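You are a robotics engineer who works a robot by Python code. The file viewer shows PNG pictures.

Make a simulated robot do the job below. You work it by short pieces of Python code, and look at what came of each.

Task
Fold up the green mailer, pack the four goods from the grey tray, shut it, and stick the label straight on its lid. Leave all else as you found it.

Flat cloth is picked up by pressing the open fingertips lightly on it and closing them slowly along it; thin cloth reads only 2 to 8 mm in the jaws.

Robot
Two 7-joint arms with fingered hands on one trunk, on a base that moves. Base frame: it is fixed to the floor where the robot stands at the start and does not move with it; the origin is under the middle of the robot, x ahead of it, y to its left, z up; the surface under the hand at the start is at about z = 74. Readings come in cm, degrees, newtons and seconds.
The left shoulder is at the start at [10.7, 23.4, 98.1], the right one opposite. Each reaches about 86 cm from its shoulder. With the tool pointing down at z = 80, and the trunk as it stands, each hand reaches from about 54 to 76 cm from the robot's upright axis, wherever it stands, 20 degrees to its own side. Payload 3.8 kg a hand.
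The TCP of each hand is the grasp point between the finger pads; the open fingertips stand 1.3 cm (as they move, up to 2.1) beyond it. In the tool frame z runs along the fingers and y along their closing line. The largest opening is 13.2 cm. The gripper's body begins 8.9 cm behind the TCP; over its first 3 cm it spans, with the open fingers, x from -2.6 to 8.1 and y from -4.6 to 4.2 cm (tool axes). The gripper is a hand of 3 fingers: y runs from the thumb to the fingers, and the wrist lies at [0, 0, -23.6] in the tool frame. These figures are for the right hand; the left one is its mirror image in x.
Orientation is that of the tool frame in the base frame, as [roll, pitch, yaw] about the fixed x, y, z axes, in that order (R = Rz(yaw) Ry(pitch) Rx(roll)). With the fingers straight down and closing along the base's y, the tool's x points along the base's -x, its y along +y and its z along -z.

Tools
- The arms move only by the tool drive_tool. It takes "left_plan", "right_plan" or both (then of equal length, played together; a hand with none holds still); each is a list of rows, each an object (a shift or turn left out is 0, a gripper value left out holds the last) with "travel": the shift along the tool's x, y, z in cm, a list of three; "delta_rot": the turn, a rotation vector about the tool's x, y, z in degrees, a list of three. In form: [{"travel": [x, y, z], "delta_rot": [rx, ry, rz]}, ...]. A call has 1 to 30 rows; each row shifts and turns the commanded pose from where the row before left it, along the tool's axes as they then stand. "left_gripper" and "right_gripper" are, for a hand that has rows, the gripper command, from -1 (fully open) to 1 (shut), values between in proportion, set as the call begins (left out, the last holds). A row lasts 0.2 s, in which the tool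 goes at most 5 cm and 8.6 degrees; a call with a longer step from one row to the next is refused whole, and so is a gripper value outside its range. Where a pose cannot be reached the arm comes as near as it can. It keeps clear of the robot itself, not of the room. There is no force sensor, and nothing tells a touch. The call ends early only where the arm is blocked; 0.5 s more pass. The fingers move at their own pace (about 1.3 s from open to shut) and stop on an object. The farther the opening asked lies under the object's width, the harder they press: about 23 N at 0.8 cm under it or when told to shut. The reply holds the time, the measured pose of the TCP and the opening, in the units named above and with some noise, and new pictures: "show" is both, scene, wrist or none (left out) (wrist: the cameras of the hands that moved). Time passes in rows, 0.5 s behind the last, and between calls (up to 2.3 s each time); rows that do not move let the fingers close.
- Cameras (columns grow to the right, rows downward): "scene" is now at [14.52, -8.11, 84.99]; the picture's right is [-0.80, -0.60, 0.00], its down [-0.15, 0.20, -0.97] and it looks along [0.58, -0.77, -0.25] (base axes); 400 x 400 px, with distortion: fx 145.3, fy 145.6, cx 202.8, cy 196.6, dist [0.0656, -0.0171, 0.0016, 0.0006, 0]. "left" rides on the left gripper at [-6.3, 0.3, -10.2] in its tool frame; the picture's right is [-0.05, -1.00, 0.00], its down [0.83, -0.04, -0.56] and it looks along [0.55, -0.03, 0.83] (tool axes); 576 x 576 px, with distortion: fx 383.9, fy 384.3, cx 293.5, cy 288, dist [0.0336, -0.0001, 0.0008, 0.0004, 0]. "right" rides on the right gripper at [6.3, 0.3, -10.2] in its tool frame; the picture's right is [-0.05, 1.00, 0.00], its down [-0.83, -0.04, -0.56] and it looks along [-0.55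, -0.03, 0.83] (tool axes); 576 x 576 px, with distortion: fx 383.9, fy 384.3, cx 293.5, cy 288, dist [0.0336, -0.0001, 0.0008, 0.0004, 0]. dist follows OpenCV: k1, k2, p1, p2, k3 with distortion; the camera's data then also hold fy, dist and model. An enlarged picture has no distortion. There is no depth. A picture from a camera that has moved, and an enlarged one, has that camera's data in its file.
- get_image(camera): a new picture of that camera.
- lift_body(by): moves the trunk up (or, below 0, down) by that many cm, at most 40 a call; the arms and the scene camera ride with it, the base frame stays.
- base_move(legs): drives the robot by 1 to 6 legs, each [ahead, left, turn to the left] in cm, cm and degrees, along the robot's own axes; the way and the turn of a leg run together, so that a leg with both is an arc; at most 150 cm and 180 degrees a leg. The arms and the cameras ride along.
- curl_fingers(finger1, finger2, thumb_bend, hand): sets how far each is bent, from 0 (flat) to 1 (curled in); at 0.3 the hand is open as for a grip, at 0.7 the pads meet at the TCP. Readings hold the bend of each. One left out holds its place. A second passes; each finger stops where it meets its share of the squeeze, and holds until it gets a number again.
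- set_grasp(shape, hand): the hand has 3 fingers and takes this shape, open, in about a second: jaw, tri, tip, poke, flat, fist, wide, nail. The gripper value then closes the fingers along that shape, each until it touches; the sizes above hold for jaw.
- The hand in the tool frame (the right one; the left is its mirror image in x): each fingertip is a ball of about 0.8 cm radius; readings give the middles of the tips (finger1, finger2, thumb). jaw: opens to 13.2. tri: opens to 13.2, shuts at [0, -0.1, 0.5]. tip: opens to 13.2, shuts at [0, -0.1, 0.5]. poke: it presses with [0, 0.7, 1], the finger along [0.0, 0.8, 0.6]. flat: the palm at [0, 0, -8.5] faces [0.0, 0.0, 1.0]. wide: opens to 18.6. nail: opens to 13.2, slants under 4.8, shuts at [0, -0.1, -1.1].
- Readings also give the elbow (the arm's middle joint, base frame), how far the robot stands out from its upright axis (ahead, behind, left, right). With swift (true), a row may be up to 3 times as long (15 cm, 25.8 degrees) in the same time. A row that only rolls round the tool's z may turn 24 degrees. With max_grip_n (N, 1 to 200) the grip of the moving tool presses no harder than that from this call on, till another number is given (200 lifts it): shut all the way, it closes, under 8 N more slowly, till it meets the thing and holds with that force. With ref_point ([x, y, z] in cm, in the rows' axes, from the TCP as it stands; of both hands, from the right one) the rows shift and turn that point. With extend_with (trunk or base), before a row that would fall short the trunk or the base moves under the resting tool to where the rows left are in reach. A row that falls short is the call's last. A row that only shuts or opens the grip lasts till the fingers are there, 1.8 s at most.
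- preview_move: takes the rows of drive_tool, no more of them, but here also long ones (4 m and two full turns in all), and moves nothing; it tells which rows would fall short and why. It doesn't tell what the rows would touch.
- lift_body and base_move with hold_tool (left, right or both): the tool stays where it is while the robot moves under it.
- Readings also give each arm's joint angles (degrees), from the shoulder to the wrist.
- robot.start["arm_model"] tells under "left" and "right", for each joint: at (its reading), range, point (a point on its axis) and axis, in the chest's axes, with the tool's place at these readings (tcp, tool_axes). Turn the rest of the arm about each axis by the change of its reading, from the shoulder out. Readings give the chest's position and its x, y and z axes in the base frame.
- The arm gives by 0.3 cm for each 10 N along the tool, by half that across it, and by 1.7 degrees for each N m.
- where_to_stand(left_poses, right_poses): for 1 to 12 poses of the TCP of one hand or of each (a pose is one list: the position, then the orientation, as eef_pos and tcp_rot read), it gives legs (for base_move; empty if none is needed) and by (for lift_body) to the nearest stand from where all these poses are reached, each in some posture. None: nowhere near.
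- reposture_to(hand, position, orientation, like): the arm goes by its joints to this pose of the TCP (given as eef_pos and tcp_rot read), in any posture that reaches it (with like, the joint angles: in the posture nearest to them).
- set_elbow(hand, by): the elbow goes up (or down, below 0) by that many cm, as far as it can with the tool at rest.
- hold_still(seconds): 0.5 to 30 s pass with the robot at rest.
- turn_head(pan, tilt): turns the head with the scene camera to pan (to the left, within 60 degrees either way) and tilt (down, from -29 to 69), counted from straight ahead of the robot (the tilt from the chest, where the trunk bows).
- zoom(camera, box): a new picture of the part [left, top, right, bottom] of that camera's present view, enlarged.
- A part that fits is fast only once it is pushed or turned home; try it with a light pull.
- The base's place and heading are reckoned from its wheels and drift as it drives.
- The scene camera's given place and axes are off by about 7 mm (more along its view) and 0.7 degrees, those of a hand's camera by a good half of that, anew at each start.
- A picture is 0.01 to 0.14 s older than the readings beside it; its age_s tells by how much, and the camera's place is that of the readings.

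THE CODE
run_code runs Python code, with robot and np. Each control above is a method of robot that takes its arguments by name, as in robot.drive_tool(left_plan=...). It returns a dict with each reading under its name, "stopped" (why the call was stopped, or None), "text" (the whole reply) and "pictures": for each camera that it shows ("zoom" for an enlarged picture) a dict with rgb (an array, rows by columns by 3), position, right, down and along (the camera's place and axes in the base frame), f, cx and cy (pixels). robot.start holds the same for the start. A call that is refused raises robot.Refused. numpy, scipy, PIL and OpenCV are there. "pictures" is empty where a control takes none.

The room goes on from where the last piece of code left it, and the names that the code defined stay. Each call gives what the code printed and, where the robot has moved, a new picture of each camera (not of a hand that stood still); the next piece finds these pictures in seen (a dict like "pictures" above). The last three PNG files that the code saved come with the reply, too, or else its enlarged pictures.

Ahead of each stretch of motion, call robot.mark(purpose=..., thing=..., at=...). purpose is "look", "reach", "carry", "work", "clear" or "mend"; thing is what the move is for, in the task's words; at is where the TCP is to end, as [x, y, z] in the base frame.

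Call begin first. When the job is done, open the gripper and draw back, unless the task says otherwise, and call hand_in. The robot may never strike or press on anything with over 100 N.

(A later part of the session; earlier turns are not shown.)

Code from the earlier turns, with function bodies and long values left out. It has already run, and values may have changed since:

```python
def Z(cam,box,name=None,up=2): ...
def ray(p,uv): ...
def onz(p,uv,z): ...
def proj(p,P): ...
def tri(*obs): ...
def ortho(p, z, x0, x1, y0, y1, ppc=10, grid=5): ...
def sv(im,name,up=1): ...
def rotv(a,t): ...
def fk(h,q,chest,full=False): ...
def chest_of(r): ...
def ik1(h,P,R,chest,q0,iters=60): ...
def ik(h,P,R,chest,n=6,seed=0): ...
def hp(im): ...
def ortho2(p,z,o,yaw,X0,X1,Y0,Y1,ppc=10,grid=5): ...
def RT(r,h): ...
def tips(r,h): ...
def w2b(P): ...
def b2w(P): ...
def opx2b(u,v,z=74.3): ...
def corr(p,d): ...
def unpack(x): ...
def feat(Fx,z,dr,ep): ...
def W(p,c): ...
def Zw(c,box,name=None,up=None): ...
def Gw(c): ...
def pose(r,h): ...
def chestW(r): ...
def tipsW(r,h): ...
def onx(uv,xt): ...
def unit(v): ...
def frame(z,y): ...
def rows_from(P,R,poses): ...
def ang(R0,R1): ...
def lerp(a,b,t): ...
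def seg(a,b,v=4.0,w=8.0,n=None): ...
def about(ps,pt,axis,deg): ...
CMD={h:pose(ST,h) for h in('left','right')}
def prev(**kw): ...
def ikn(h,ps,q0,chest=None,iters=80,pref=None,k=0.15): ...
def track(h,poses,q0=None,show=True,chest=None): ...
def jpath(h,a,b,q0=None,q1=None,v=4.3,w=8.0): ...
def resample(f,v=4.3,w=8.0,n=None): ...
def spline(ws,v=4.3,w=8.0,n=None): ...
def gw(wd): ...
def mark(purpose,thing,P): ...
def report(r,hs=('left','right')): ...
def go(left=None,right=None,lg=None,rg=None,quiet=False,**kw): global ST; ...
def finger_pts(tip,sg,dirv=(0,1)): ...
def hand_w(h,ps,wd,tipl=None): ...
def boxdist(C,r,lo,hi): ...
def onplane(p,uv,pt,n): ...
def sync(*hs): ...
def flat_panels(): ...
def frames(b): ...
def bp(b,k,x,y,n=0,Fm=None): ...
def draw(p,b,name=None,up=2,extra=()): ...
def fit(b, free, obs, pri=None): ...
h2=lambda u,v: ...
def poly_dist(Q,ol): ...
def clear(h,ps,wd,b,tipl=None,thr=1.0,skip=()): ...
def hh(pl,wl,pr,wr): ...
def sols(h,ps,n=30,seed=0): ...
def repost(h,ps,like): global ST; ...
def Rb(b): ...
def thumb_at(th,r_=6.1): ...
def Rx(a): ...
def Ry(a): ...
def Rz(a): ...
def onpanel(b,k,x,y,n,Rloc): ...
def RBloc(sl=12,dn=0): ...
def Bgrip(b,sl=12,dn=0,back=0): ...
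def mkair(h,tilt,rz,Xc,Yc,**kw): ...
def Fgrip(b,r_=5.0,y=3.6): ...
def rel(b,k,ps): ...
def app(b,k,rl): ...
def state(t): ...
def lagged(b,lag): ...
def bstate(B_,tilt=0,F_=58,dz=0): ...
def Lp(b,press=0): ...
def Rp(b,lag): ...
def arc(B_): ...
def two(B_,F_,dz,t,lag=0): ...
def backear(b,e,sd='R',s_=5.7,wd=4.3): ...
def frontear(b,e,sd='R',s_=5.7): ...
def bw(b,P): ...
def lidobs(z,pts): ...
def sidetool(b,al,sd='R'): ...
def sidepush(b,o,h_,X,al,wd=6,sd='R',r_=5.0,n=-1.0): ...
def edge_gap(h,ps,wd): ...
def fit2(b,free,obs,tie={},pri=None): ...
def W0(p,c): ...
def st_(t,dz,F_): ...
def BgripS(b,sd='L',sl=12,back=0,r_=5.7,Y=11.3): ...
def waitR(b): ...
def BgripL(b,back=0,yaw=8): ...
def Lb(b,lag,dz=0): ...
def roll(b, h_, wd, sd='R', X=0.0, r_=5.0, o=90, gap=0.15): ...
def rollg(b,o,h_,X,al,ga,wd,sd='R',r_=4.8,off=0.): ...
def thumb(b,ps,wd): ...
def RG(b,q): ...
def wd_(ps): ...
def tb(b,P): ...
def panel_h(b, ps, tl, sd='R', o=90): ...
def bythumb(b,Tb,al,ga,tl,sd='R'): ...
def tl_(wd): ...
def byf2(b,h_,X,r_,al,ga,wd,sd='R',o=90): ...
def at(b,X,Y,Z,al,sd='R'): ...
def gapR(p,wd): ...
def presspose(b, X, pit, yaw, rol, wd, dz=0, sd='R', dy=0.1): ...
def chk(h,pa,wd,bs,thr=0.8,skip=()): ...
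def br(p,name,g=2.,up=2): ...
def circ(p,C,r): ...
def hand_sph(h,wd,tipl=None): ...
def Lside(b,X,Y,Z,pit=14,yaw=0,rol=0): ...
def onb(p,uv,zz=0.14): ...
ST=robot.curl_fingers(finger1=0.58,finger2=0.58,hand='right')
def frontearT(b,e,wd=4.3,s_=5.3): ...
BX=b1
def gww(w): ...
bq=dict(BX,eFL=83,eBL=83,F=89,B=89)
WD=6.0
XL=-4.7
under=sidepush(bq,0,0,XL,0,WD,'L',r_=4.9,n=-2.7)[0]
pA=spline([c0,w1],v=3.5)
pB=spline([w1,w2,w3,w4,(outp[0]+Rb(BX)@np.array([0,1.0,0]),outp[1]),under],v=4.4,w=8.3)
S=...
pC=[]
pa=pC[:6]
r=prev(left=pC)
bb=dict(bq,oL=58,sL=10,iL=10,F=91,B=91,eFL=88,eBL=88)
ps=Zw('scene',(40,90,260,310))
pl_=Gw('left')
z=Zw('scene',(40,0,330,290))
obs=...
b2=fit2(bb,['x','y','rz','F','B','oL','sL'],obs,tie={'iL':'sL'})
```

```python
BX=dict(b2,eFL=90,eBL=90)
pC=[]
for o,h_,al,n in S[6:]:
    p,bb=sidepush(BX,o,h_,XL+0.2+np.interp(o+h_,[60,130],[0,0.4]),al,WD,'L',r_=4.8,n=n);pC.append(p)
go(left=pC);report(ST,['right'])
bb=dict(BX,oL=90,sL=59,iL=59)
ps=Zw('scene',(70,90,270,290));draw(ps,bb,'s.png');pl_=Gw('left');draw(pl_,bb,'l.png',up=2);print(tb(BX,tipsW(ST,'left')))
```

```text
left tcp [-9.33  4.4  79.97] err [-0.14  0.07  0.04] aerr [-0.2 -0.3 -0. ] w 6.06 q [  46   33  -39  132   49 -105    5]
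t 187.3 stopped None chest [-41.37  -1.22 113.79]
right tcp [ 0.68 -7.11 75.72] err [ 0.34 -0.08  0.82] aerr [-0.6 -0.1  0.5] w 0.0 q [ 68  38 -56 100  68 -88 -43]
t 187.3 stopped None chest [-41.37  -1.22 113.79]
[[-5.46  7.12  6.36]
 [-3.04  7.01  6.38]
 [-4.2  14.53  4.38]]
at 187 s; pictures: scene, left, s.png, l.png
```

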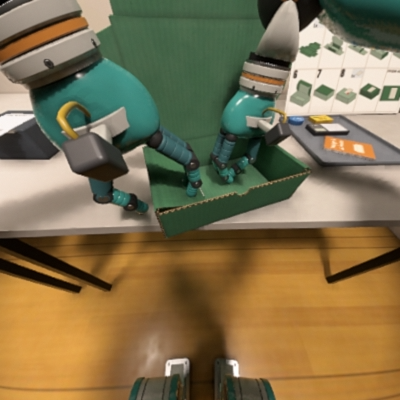

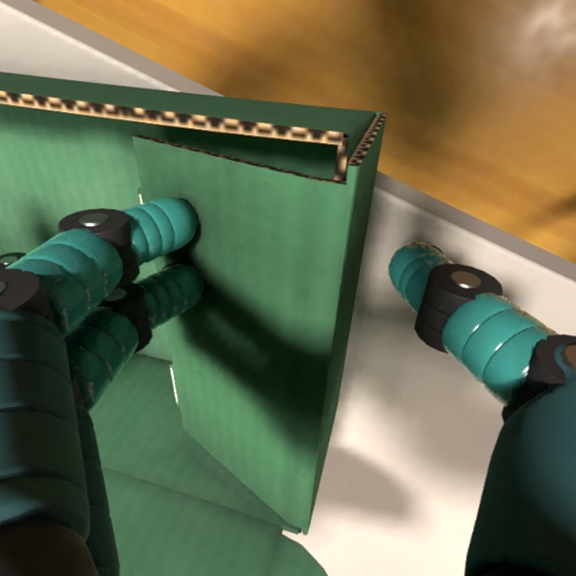

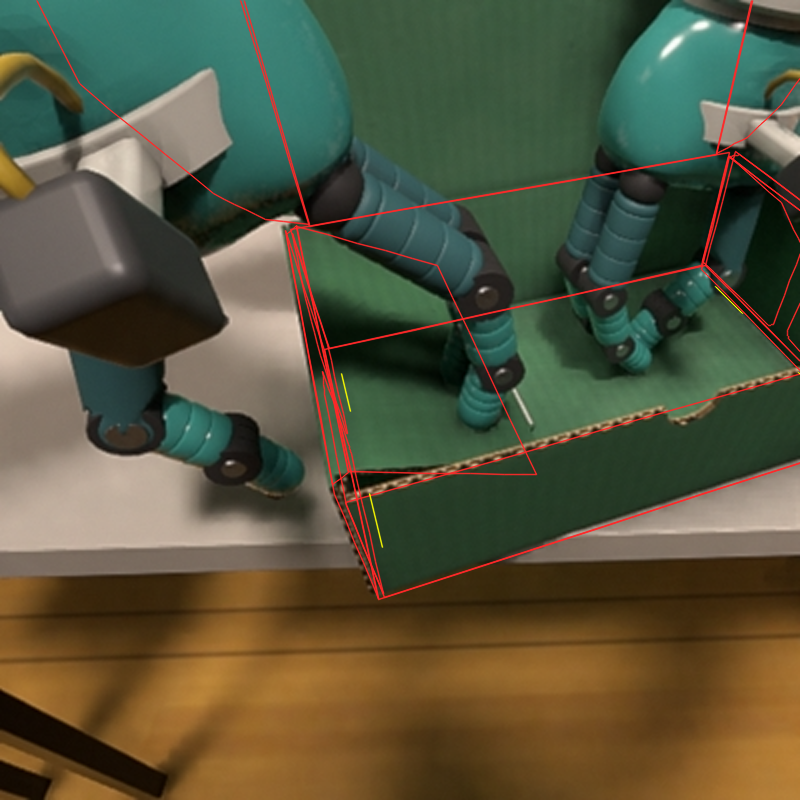

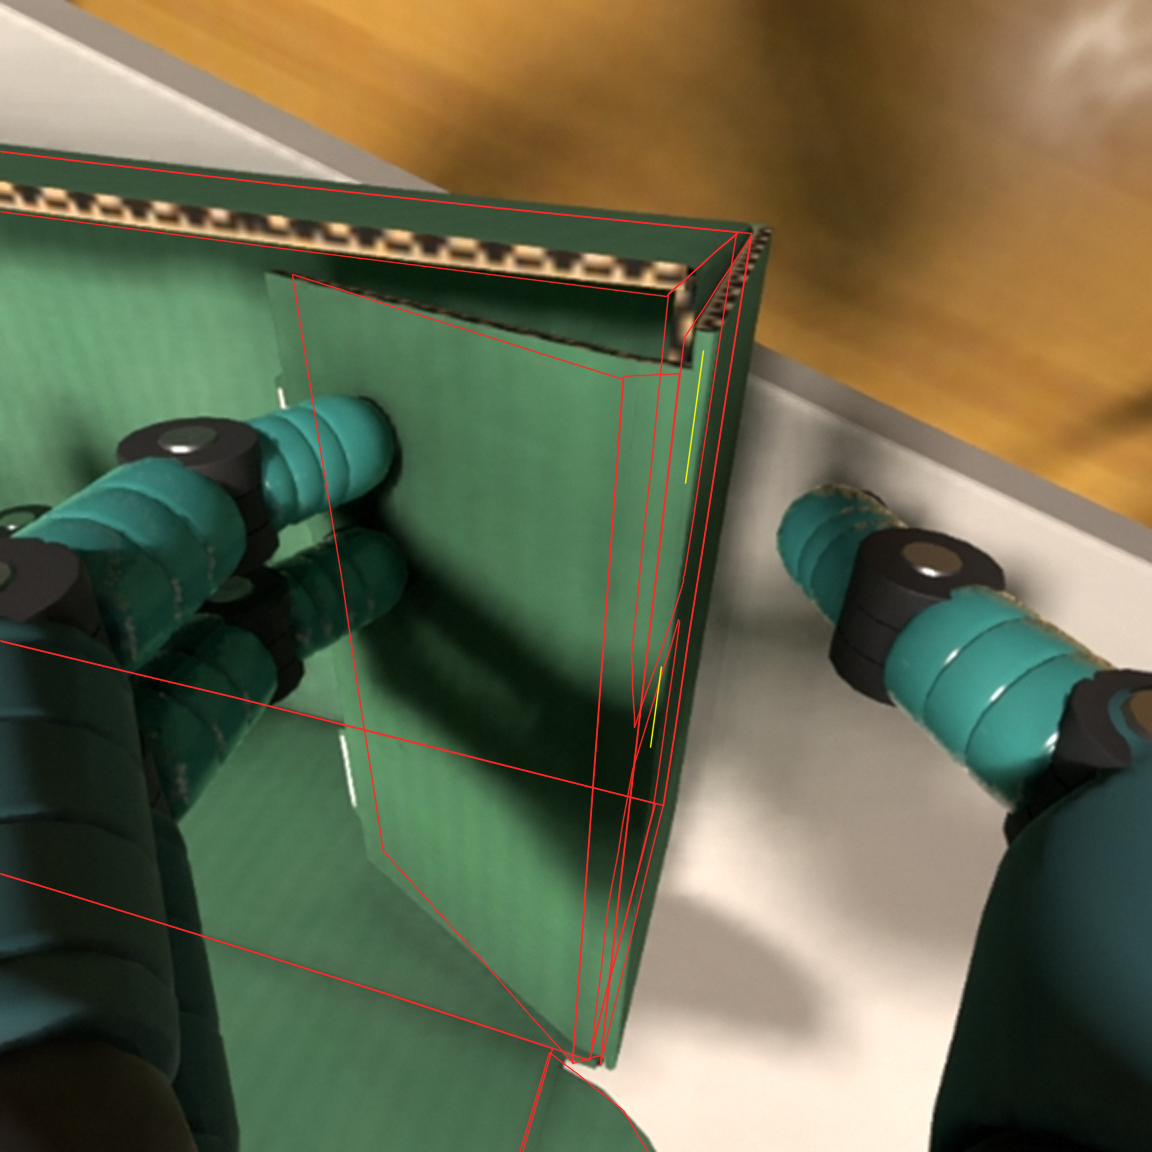

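```python
print(rel(BX,'base',CMD['left'])[0])
pa=[at(BX,-4.2,10.85,5.0,77,'L'),at(BX,-4.2,11.0,4.35,80,'L'),at(BX,-4.2,11.2,3.85,83,'L'),at(BX,-4.2,11.4,3.55,85,'L'),at(BX,-4.2,11.5,3.4,86,'L')]
pa+=[pa[-1]]*3
print(clear('left',pa[-1],4,dict(BX,oL=90,sL=75,iL=75),thr=1.5),hh(pa[-1],6,CMD['right'],0))
r=prev(left=pa)
if not any('short' in k for k in r):
    go(left=pa,lg=1.0);print(ST['left_fingertips'])
    go(left=[CMD['left']],lg=1.0);print(tb(BX,tipsW(ST,'left')),ST['left_fingertips'],ST['left_bend'])
ps=Zw('scene',(90,110,250,270),'s.png');pl_=Gw('left');sv(pl_['rgb'],'l.png',2)
```

```text
[-4.1  10.77  5.78]
{'eFL': (1.3, 'thdist-'), 'oL': (1.1, 'thdist-'), 'iL': (-0.6, 'f1dist-')} (5.5, 'f1mid', 'f1prox')
every row is in reach
left fingertips at the last pose, as now bent (base frame): [[32.3, -40.6, 77.3], [34.7, -40.4, 77.3], [32.8, -32.8, 76.9]]
left tcp [-9.6   5.1  77.65] err [-0.06  0.12  0.1 ] aerr [-0. -0. -0.] w 3.78 q [  56   35  -51  125   53 -107   13]
t 189.4 stopped None chest [-41.33  -1.21 113.77]
[[-1.21, 3.7, 0.58], [1.22, 3.67, 0.51], [0.02, -1.65, 0.37]]
left tcp [-9.81  5.35 77.58] err [-0.28  0.37  0.03] aerr [ 0.4  0.  -0. ] w 2.95 q [  56   35  -51  125   53 -107   13]
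t 190.2 stopped None chest [-41.34  -1.17 113.77]
[[-5.52  8.97  3.12]
 [-3.1   8.92  3.2 ]
 [-4.34 13.24  3.08]] [[-1.19, 2.95, 0.49], [1.23, 3.0, 0.42], [-0.01, -1.31, 0.27]] [0.57, 0.57, 0.67]
at 190 s; pictures: scene, left, s.png, l.png
```

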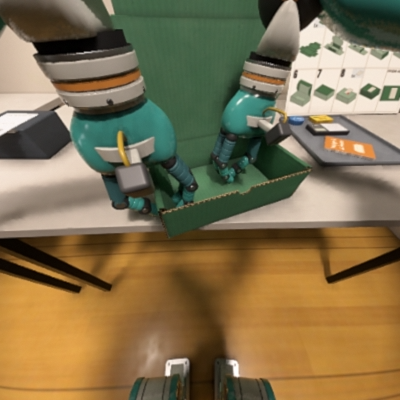

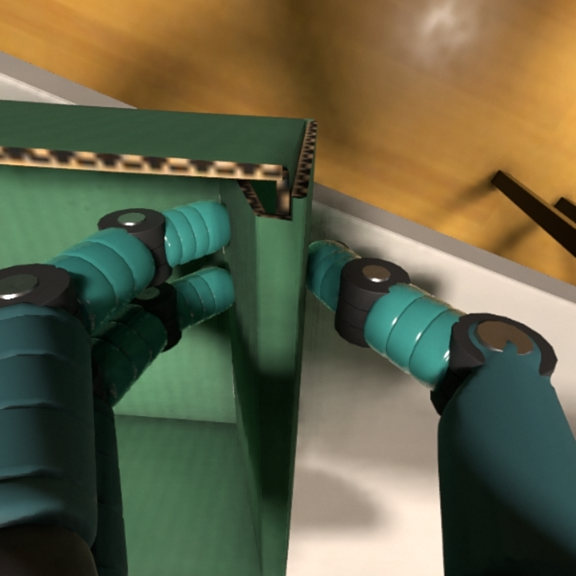

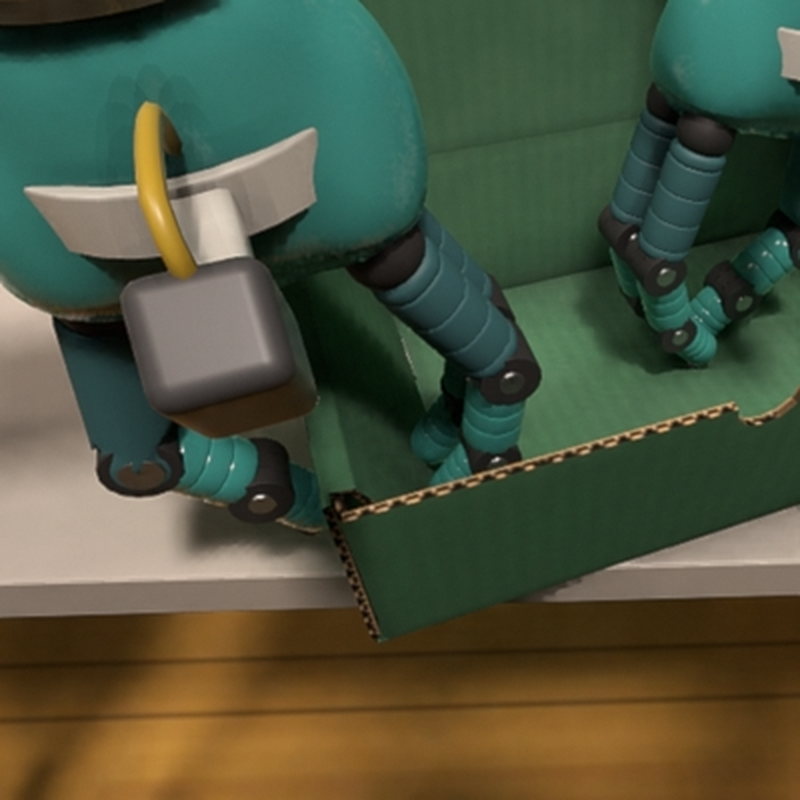

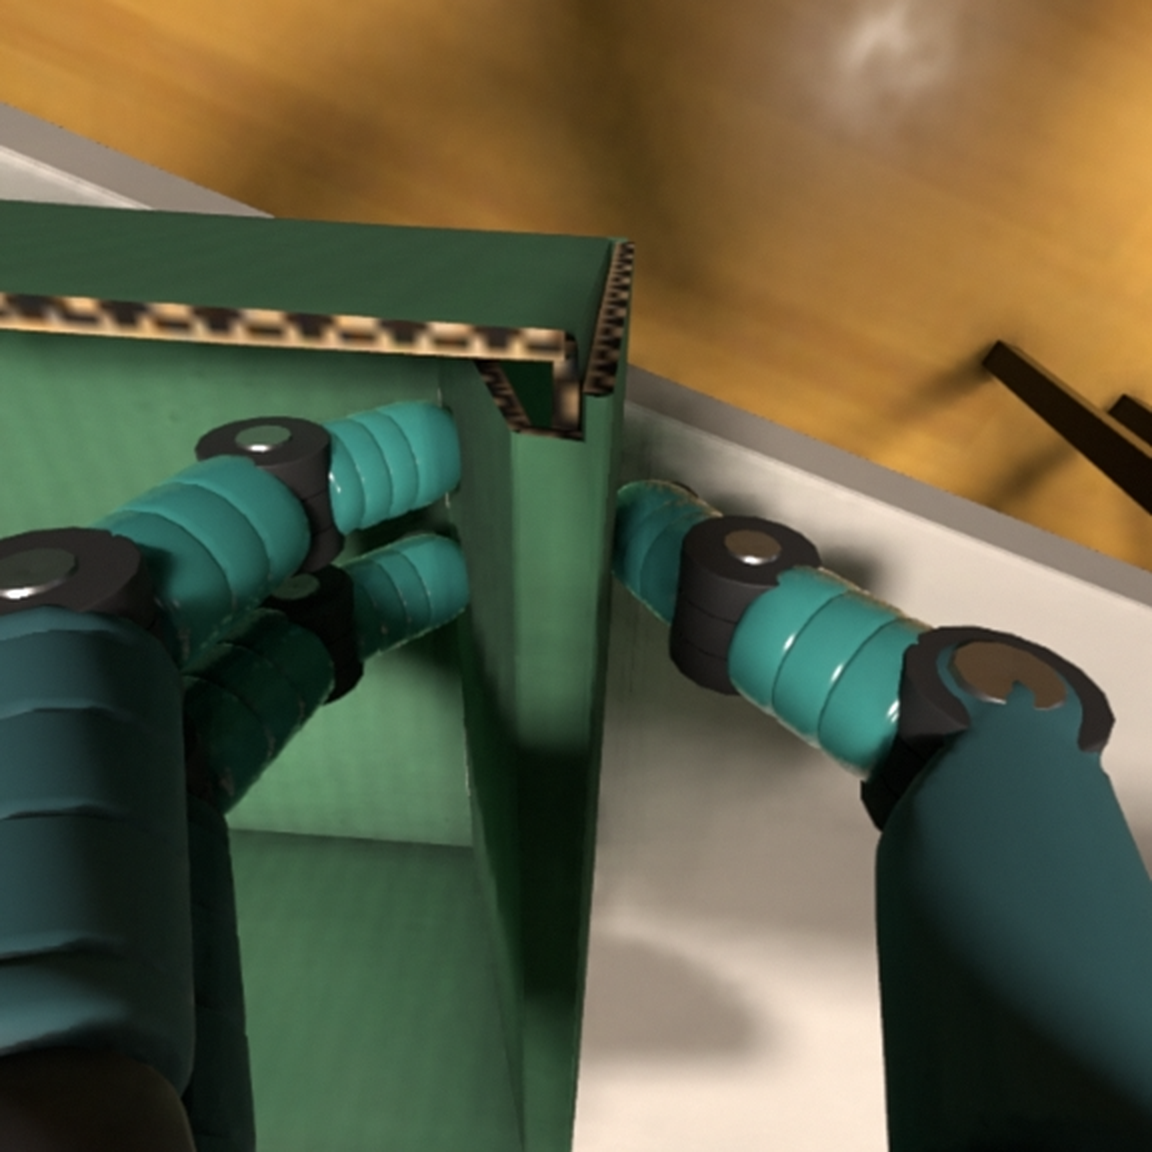

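```python
Pl,Rl=CMD['left'];dy=Rb(BX)[:,1]
pa=[(Pl+0.25*dy-[0,0,0.15],Rl),(Pl+0.45*dy-[0,0,0.3],Rl),(Pl+0.5*dy-[0,0,0.35],Rl),(Pl+0.5*dy-[0,0,0.35],Rl)]
go(left=pa);print(tb(BX,tipsW(ST,'left')),ST['left_fingertips'],ST['left_bend']);report(ST,['right'])
ps=Zw('scene',(140,165,190,215));br(ps,'s.png',1.6);pl_=Zw('left',(180,100,420,340));br(pl_,'l.png',1.3,2)
```

```text
left tcp [-9.83  5.59 77.43] err [-0.13  0.15  0.23] aerr [-0.  -0.2 -0. ] w 2.29 q [  58   38  -55  126   55 -102   16]
t 191.6 stopped None chest [-41.39  -1.18 113.84]
[[-5.45  9.55  3.02]
 [-3.03  9.5   3.13]
 [-4.25 12.94  2.9 ]] [[-1.18, 2.61, 0.44], [1.24, 2.66, 0.35], [0.02, -0.78, 0.33]] [0.59, 0.59, 0.69]
right tcp [ 0.76 -7.22 75.53] err [ 0.42 -0.2   0.63] aerr [-0.6 -0.2  0.4] w 0.0 q [ 68  38 -56  99  68 -88 -43]
t 191.6 stopped None chest [-41.39  -1.18 113.84]
at 192 s; pictures: scene, s.png, l.png
```

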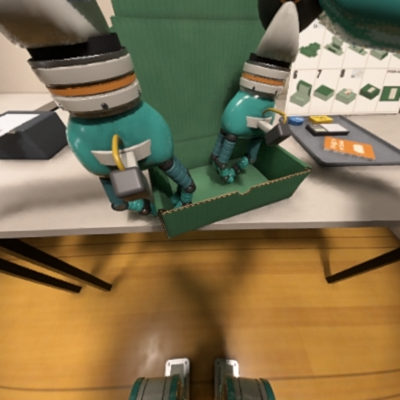

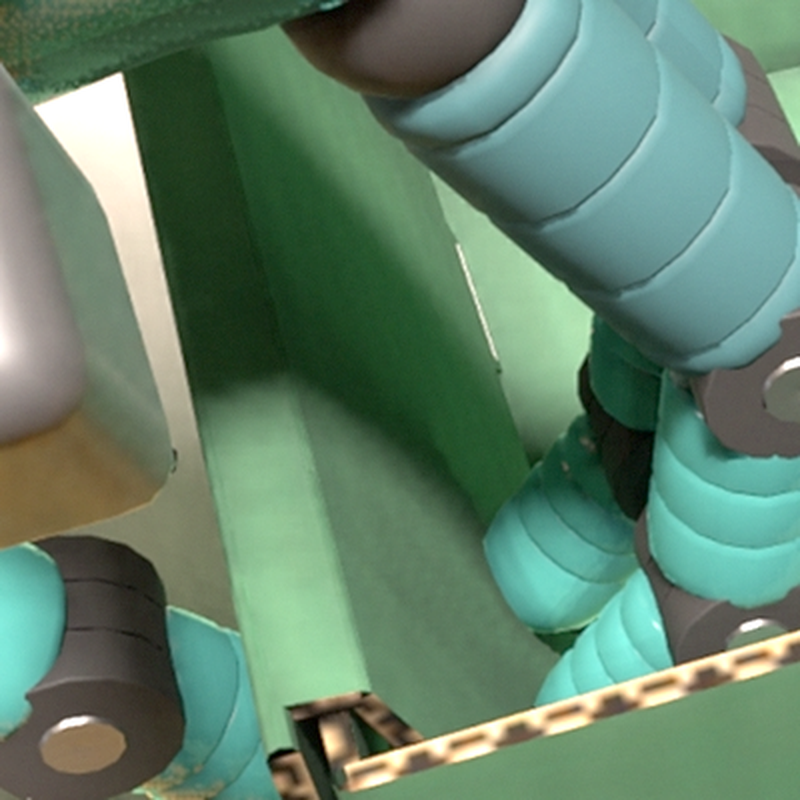

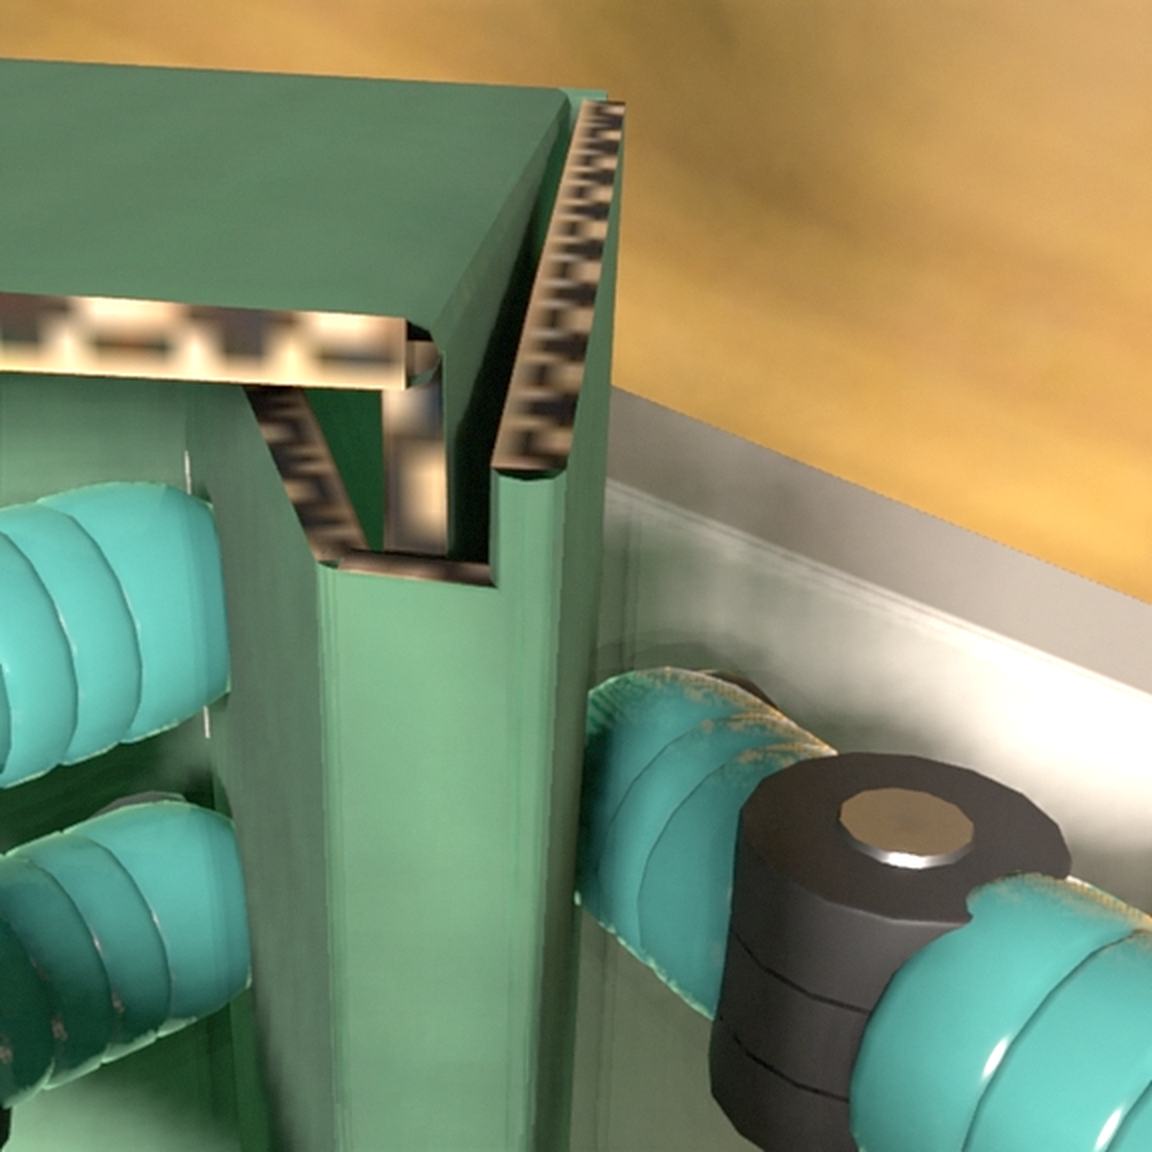

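```python
Pl,Rl=CMD['left'];Pr,Rr=CMD['right'];ax=Rb(BX)[:,0]
th=Pl+Rl@np.array([0,-0.8,0.33]);fc=lambda p:p[0]+p[1]@np.array([0,2.6,0.4])
q1=about((Pl,Rl),th,ax,-5);q2=about((Pl,Rl),th,ax,-10);print(fc(q2)-fc((Pl,Rl)))
pa=[(q1[0]+[0,0,0.1],q1[1]),(q2[0]+0.15*dy+[0,0,0.2],q2[1]),(q2[0]+0.45*dy+[0,0,0.2],q2[1]),(q2[0]+0.7*dy+[0,0,0.2],q2[1]),(q2[0]+0.7*dy+[0,0,0.2],q2[1])]
go(left=pa,right=[(Pr-[0,0,0.4],Rr),(Pr-[0,0,0.7],Rr)]);print(tb(BX,tipsW(ST,'left')),ST['left_fingertips'],ST['left_bend'])
ps=Zw('scene',(140,165,190,215));br(ps,'s.png',1.6);pl_=Zw('left',(180,100,420,340));br(pl_,'l.png',1.3,2)
```

```text
[-0.03  0.08  0.59]
left tcp [-10.09   6.32  77.37] err [-0.12  0.14 -0.16] aerr [ 0.5 -0.1  0.1] w 1.29 q [ 51  45 -51 132  52 -92  12]
right tcp [ 0.64 -7.02 75.5 ] err [ 0.3 -0.   1.3] aerr [-0.2 -0.2  0.6] w 0.0 q [ 68  38 -56  99  68 -87 -44]
t 193.1 stopped None chest [-41.44  -1.07 113.95]
[[-5.46 10.85  3.26]
 [-3.14 10.85  3.28]
 [-4.3  13.05  3.06]] [[-1.2, 2.05, 0.45], [1.12, 2.06, 0.44], [-0.03, -0.13, 0.13]] [0.63, 0.63, 0.71]
at 193 s; pictures: scene, left, s.png, l.png
```

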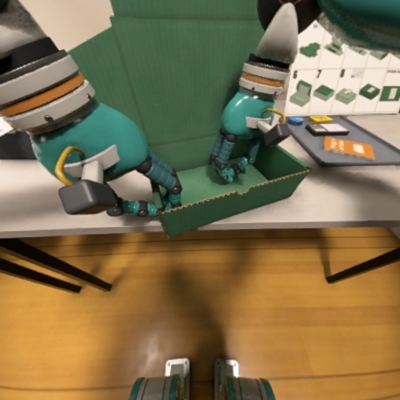

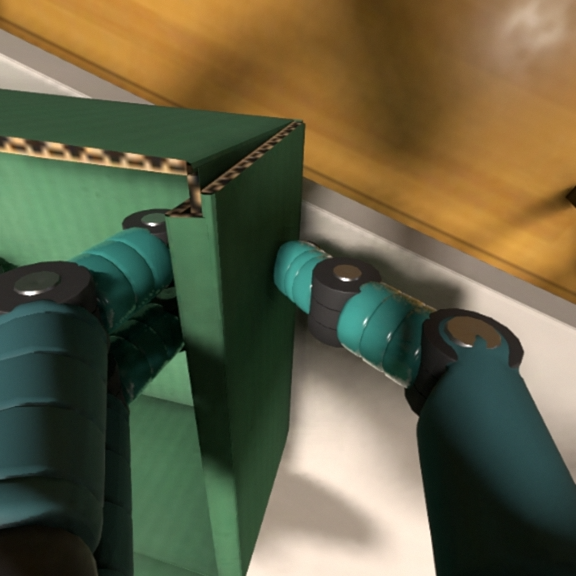

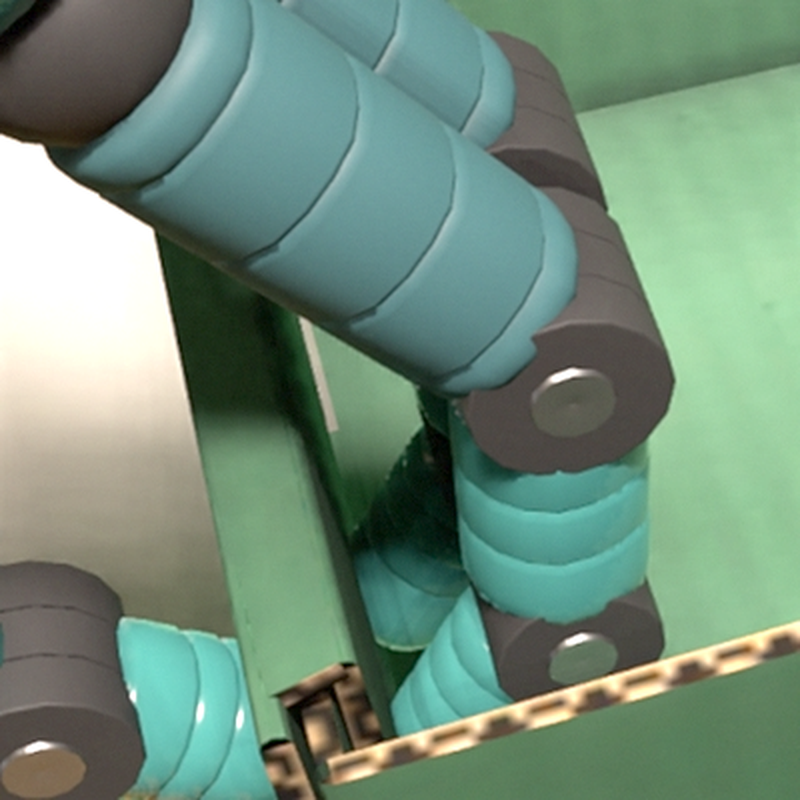

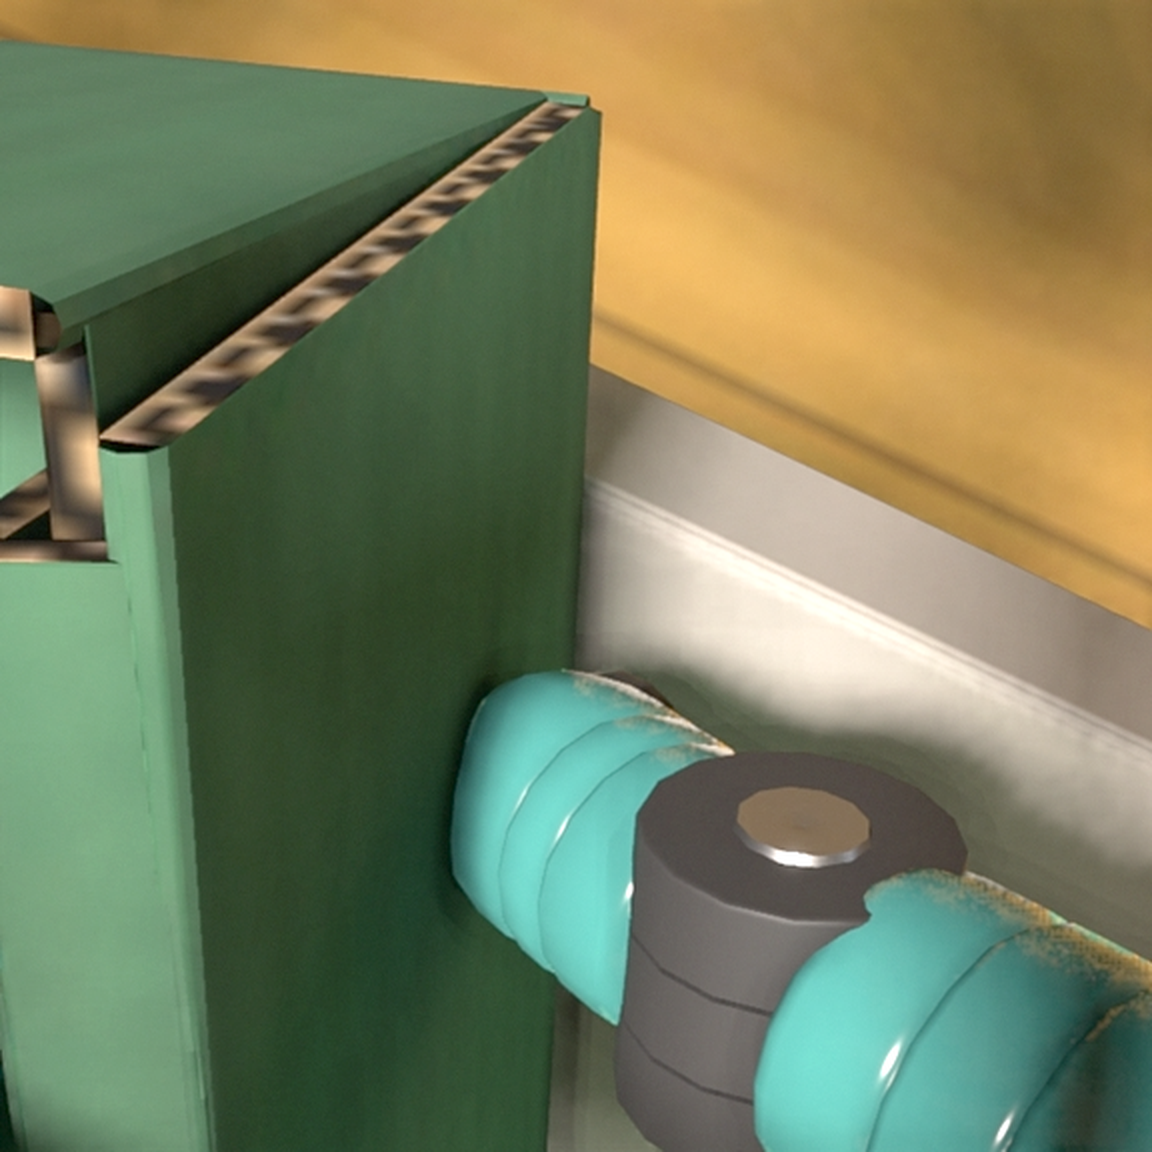

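```python
Pl,Rl=CMD['left'];th=Pl+Rl@np.array([0,-0.13,0.15])
qs=[about((Pl,Rl),th,ax,a) for a in(5,10,14)]
pa=[(qs[0][0]-[0,0,0.15],qs[0][1]),(qs[1][0]-[0,0,0.45],qs[1][1]),(qs[2][0]-[0,0,0.75],qs[2][1])]
r=prev(left=pa)
if not any('short' in k for k in r): go(left=pa,right=[(CMD['right'][0]+[0,0,0.6],CMD['right'][1])])
print(tb(BX,tipsW(ST,'left')),ST['left_fingertips'],ST['left_bend'])
ps=Zw('scene',(140,165,190,215));br(ps,'s.png',1.6);pl_=Zw('left',(180,100,420,340));br(pl_,'l.png',1.3,2)
```

```text
every row is in reach
left fingertips at the last pose, as now bent (base frame): [[32.0, -37.5, 76.3], [34.4, -37.3, 76.3], [33.0, -35.3, 76.5]]
left tcp [-9.99  6.2  77.5 ] err [-0.04  0.06  0.75] aerr [-0.2 -0.4 -0.3] w 1.06 q [  63   39  -59  125   59 -102   18]
right tcp [ 0.62 -7.04 75.52] err [ 0.28 -0.02  0.72] aerr [-0.3 -0.1  0.6] w 0.0 q [ 68  38 -56  99  68 -87 -44]
t 194.1 stopped None chest [-41.46  -1.05 113.95]
[[-5.43 10.76  2.9 ]
 [-3.12 10.86  3.02]
 [-4.25 12.94  3.22]] [[-1.2, 2.05, 0.45], [1.11, 1.94, 0.35], [-0.03, -0.13, 0.13]] [0.63, 0.64, 0.7]
at 194 s; pictures: scene, left, s.png, l.png
```

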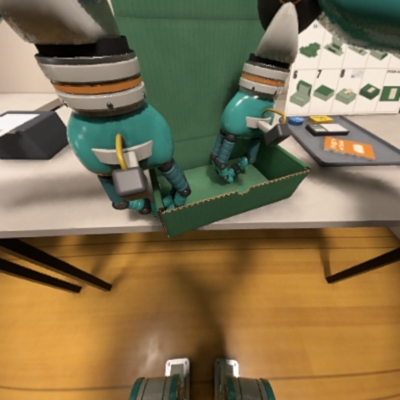

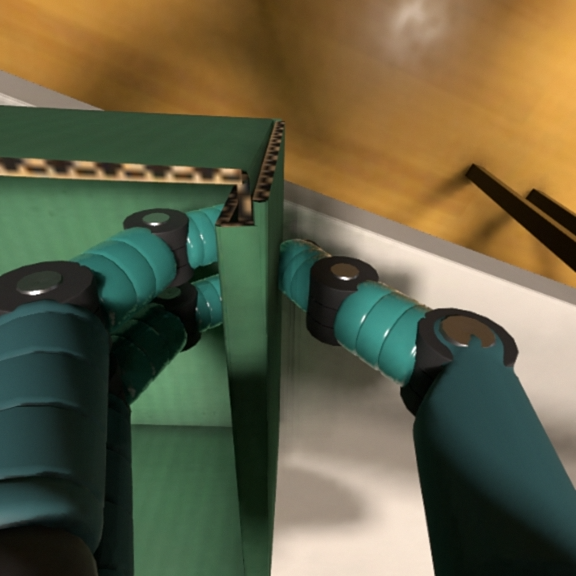

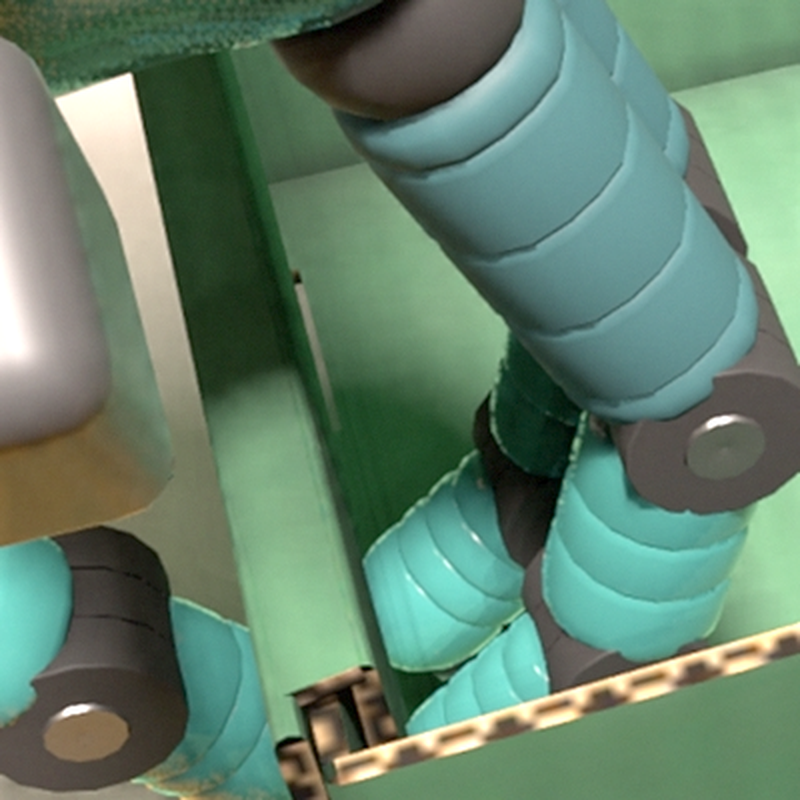

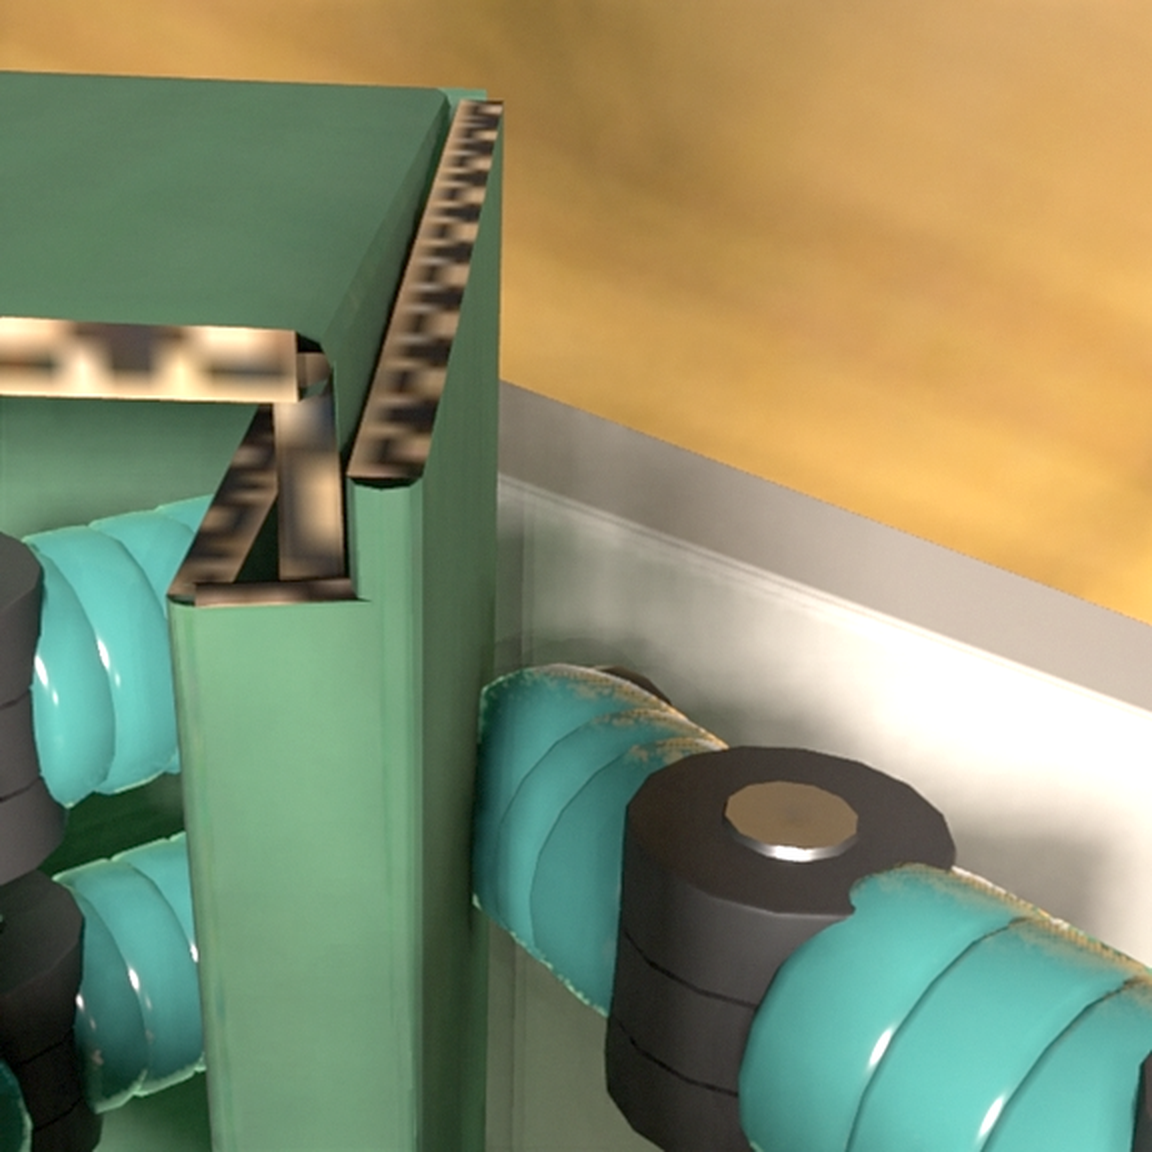

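```python
Pl,Rl=CMD['left']
go(left=[(Pl+[0,0,0.3],Rl),(Pl+[0,0,0.7],Rl),(Pl+[0,0,1.0],Rl)],lg=gww(5.2));print(tb(BX,tipsW(ST,'left')),ST['left_fingertips'])
ps=Zw('scene',(90,110,330,350));pl_=Gw('left');draw(ps,dict(BX,oL=90,sL=84,iL=96),'s.png');draw(pl_,dict(BX,oL=90,sL=84,iL=96),'l.png')
```

```text
left tcp [-10.11   6.17  77.73] err [-0.16  0.03 -0.02] aerr [ 0.1 -0.1 -0.3] w 5.65 q [  66   41  -62  125   61 -100   20]
t 195.2 stopped None chest [-41.23  -1.13 113.85]
[[-5.65  8.83  3.08]
 [-3.16  8.8   3.1 ]
 [-4.33 16.1   3.15]] [[-1.29, 4.0, 0.49], [1.2, 4.01, 0.48], [-0.01, -3.28, 0.44]]
at 195 s; pictures: scene, left, s.png, l.png
```

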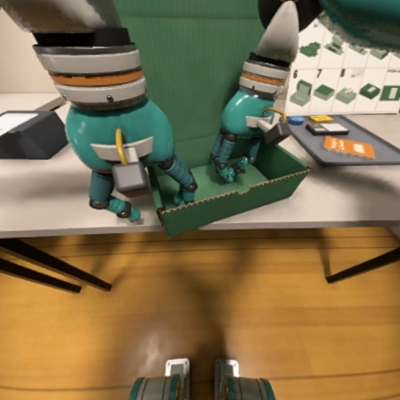

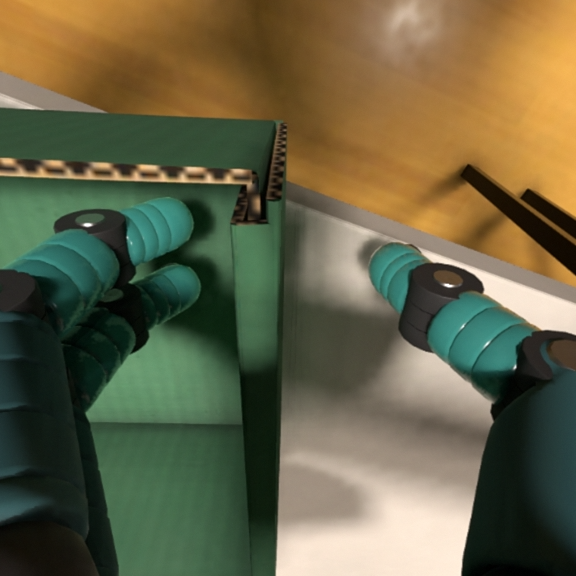

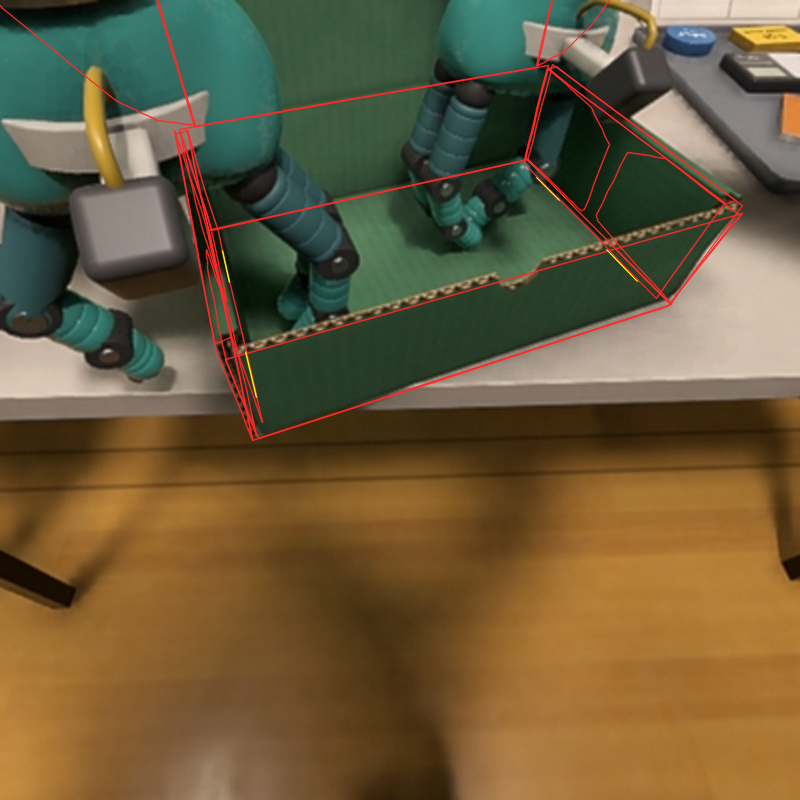

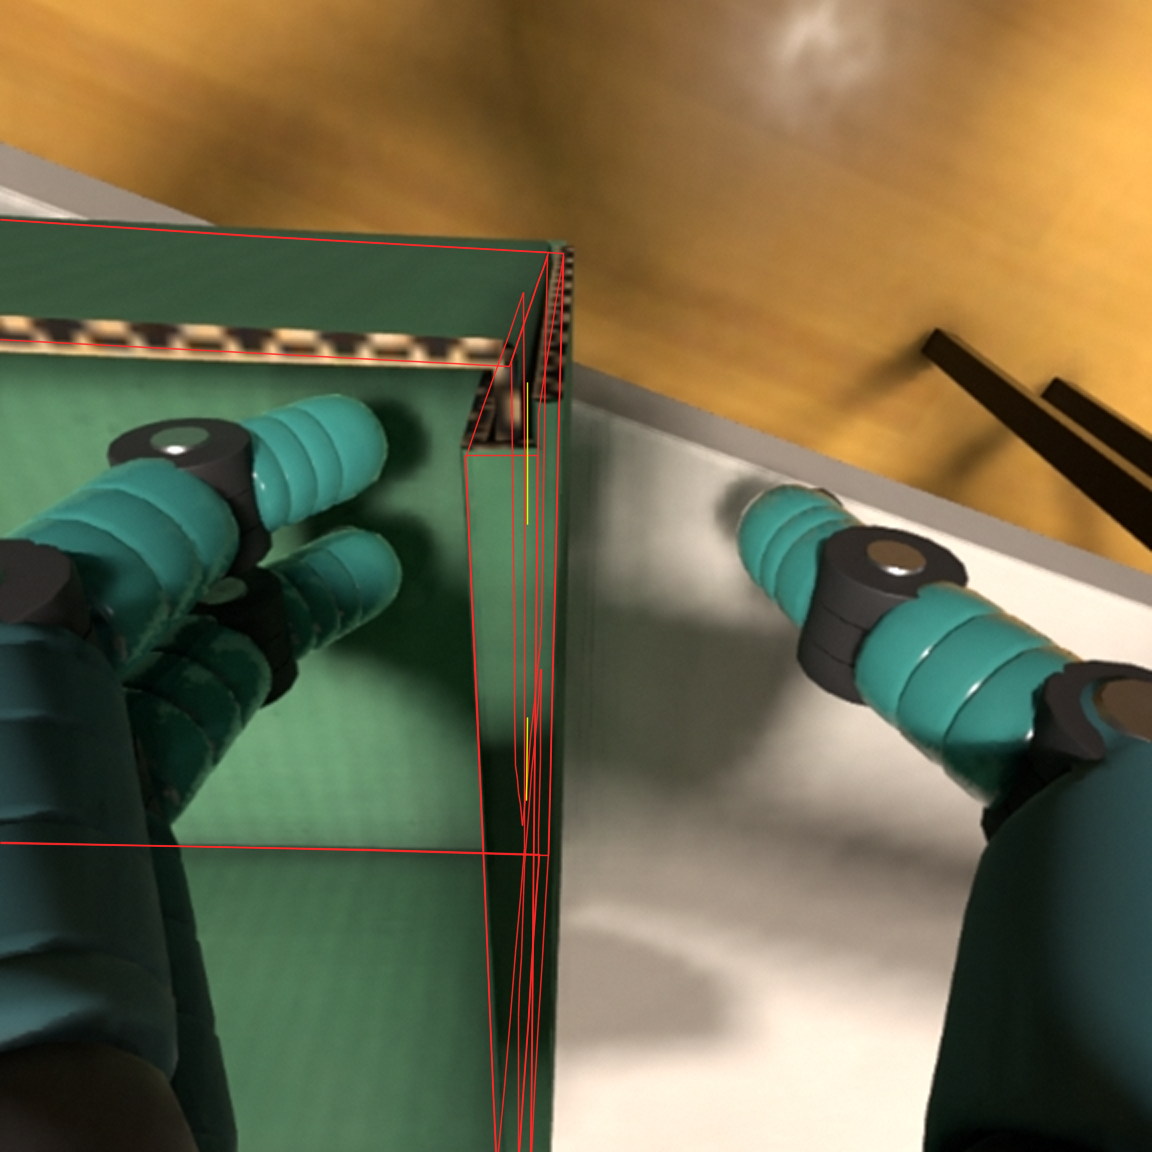

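```python
BX.update(oL=90,sL=84,iL=96,F=87.5)
c0=CMD['left'];cb=rel(BX,'base',c0)[0]
topL=at(BX,0.0,11.9,10.0,90,'L')
u2=(bp(BX,'base',cb[0]+0.8,cb[1]-0.2,7.2),lerp(c0,topL,0.4)[1]);u3=(bp(BX,'base',-1.8,12.0,10.1),lerp(c0,topL,0.8)[1])
chk('left',[u2,u3],5.2,BX,thr=0.8);chk('left',[topL],0,BX,thr=2);print(hh(topL,5,CMD['right'],0))
r=prev(left=[u2,u3,topL]);track('left',[topL])
if not any('short' in k for k in r):
    mark('work','top of the left wall of the mailer',topL[0])
    go(left=[u2,u3],quiet=True);go(left=[topL]*4,lg=1.0);print(tb(BX,tipsW(ST,'left')),ST['left_fingertips'])
pl_=Zw('left',(130,120,410,400));draw(pl_,BX,'l.png',extra=[circ(pl_,c,0.8) for c in tipsW(ST,'left')])
```

```text
0 [-0.  11.9 10. ] {'oL': (1.5, 'thdist-'), 'sL': (1.2, 'f1dist-'), 'iL': (1.3, 'f2dist-')}
(6.3, 'f1prox', 'palm')
every row is in reach
left fingertips at the last pose, as now bent (base frame): [[36.4, -40.0, 83.6], [38.8, -39.8, 83.6], [37.0, -32.6, 83.7]]
[-5.7  6.8 84.2] [ 88  50 -72 122  79 -88  21] e0.0 elb [ -8.  37. 109.] wr [ -6.   7. 108.]
left tcp [-5.73  6.87 84.14] err [-0.02  0.09 -0.01] aerr [ 0.2 -0.  -0.3] w 2.8 q [ 78  46 -61 122  75 -98  18]
t 197.3 stopped None chest [-41.4   -1.35 113.85]
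[[-1.25 10.03  9.46]
 [ 1.25  9.97  9.48]
 [ 0.02 14.29  9.57]] [[-1.26, 1.97, 0.52], [1.24, 2.02, 0.51], [-0.01, -2.3, 0.43]]
at 197 s; pictures: scene, left, l.png
```

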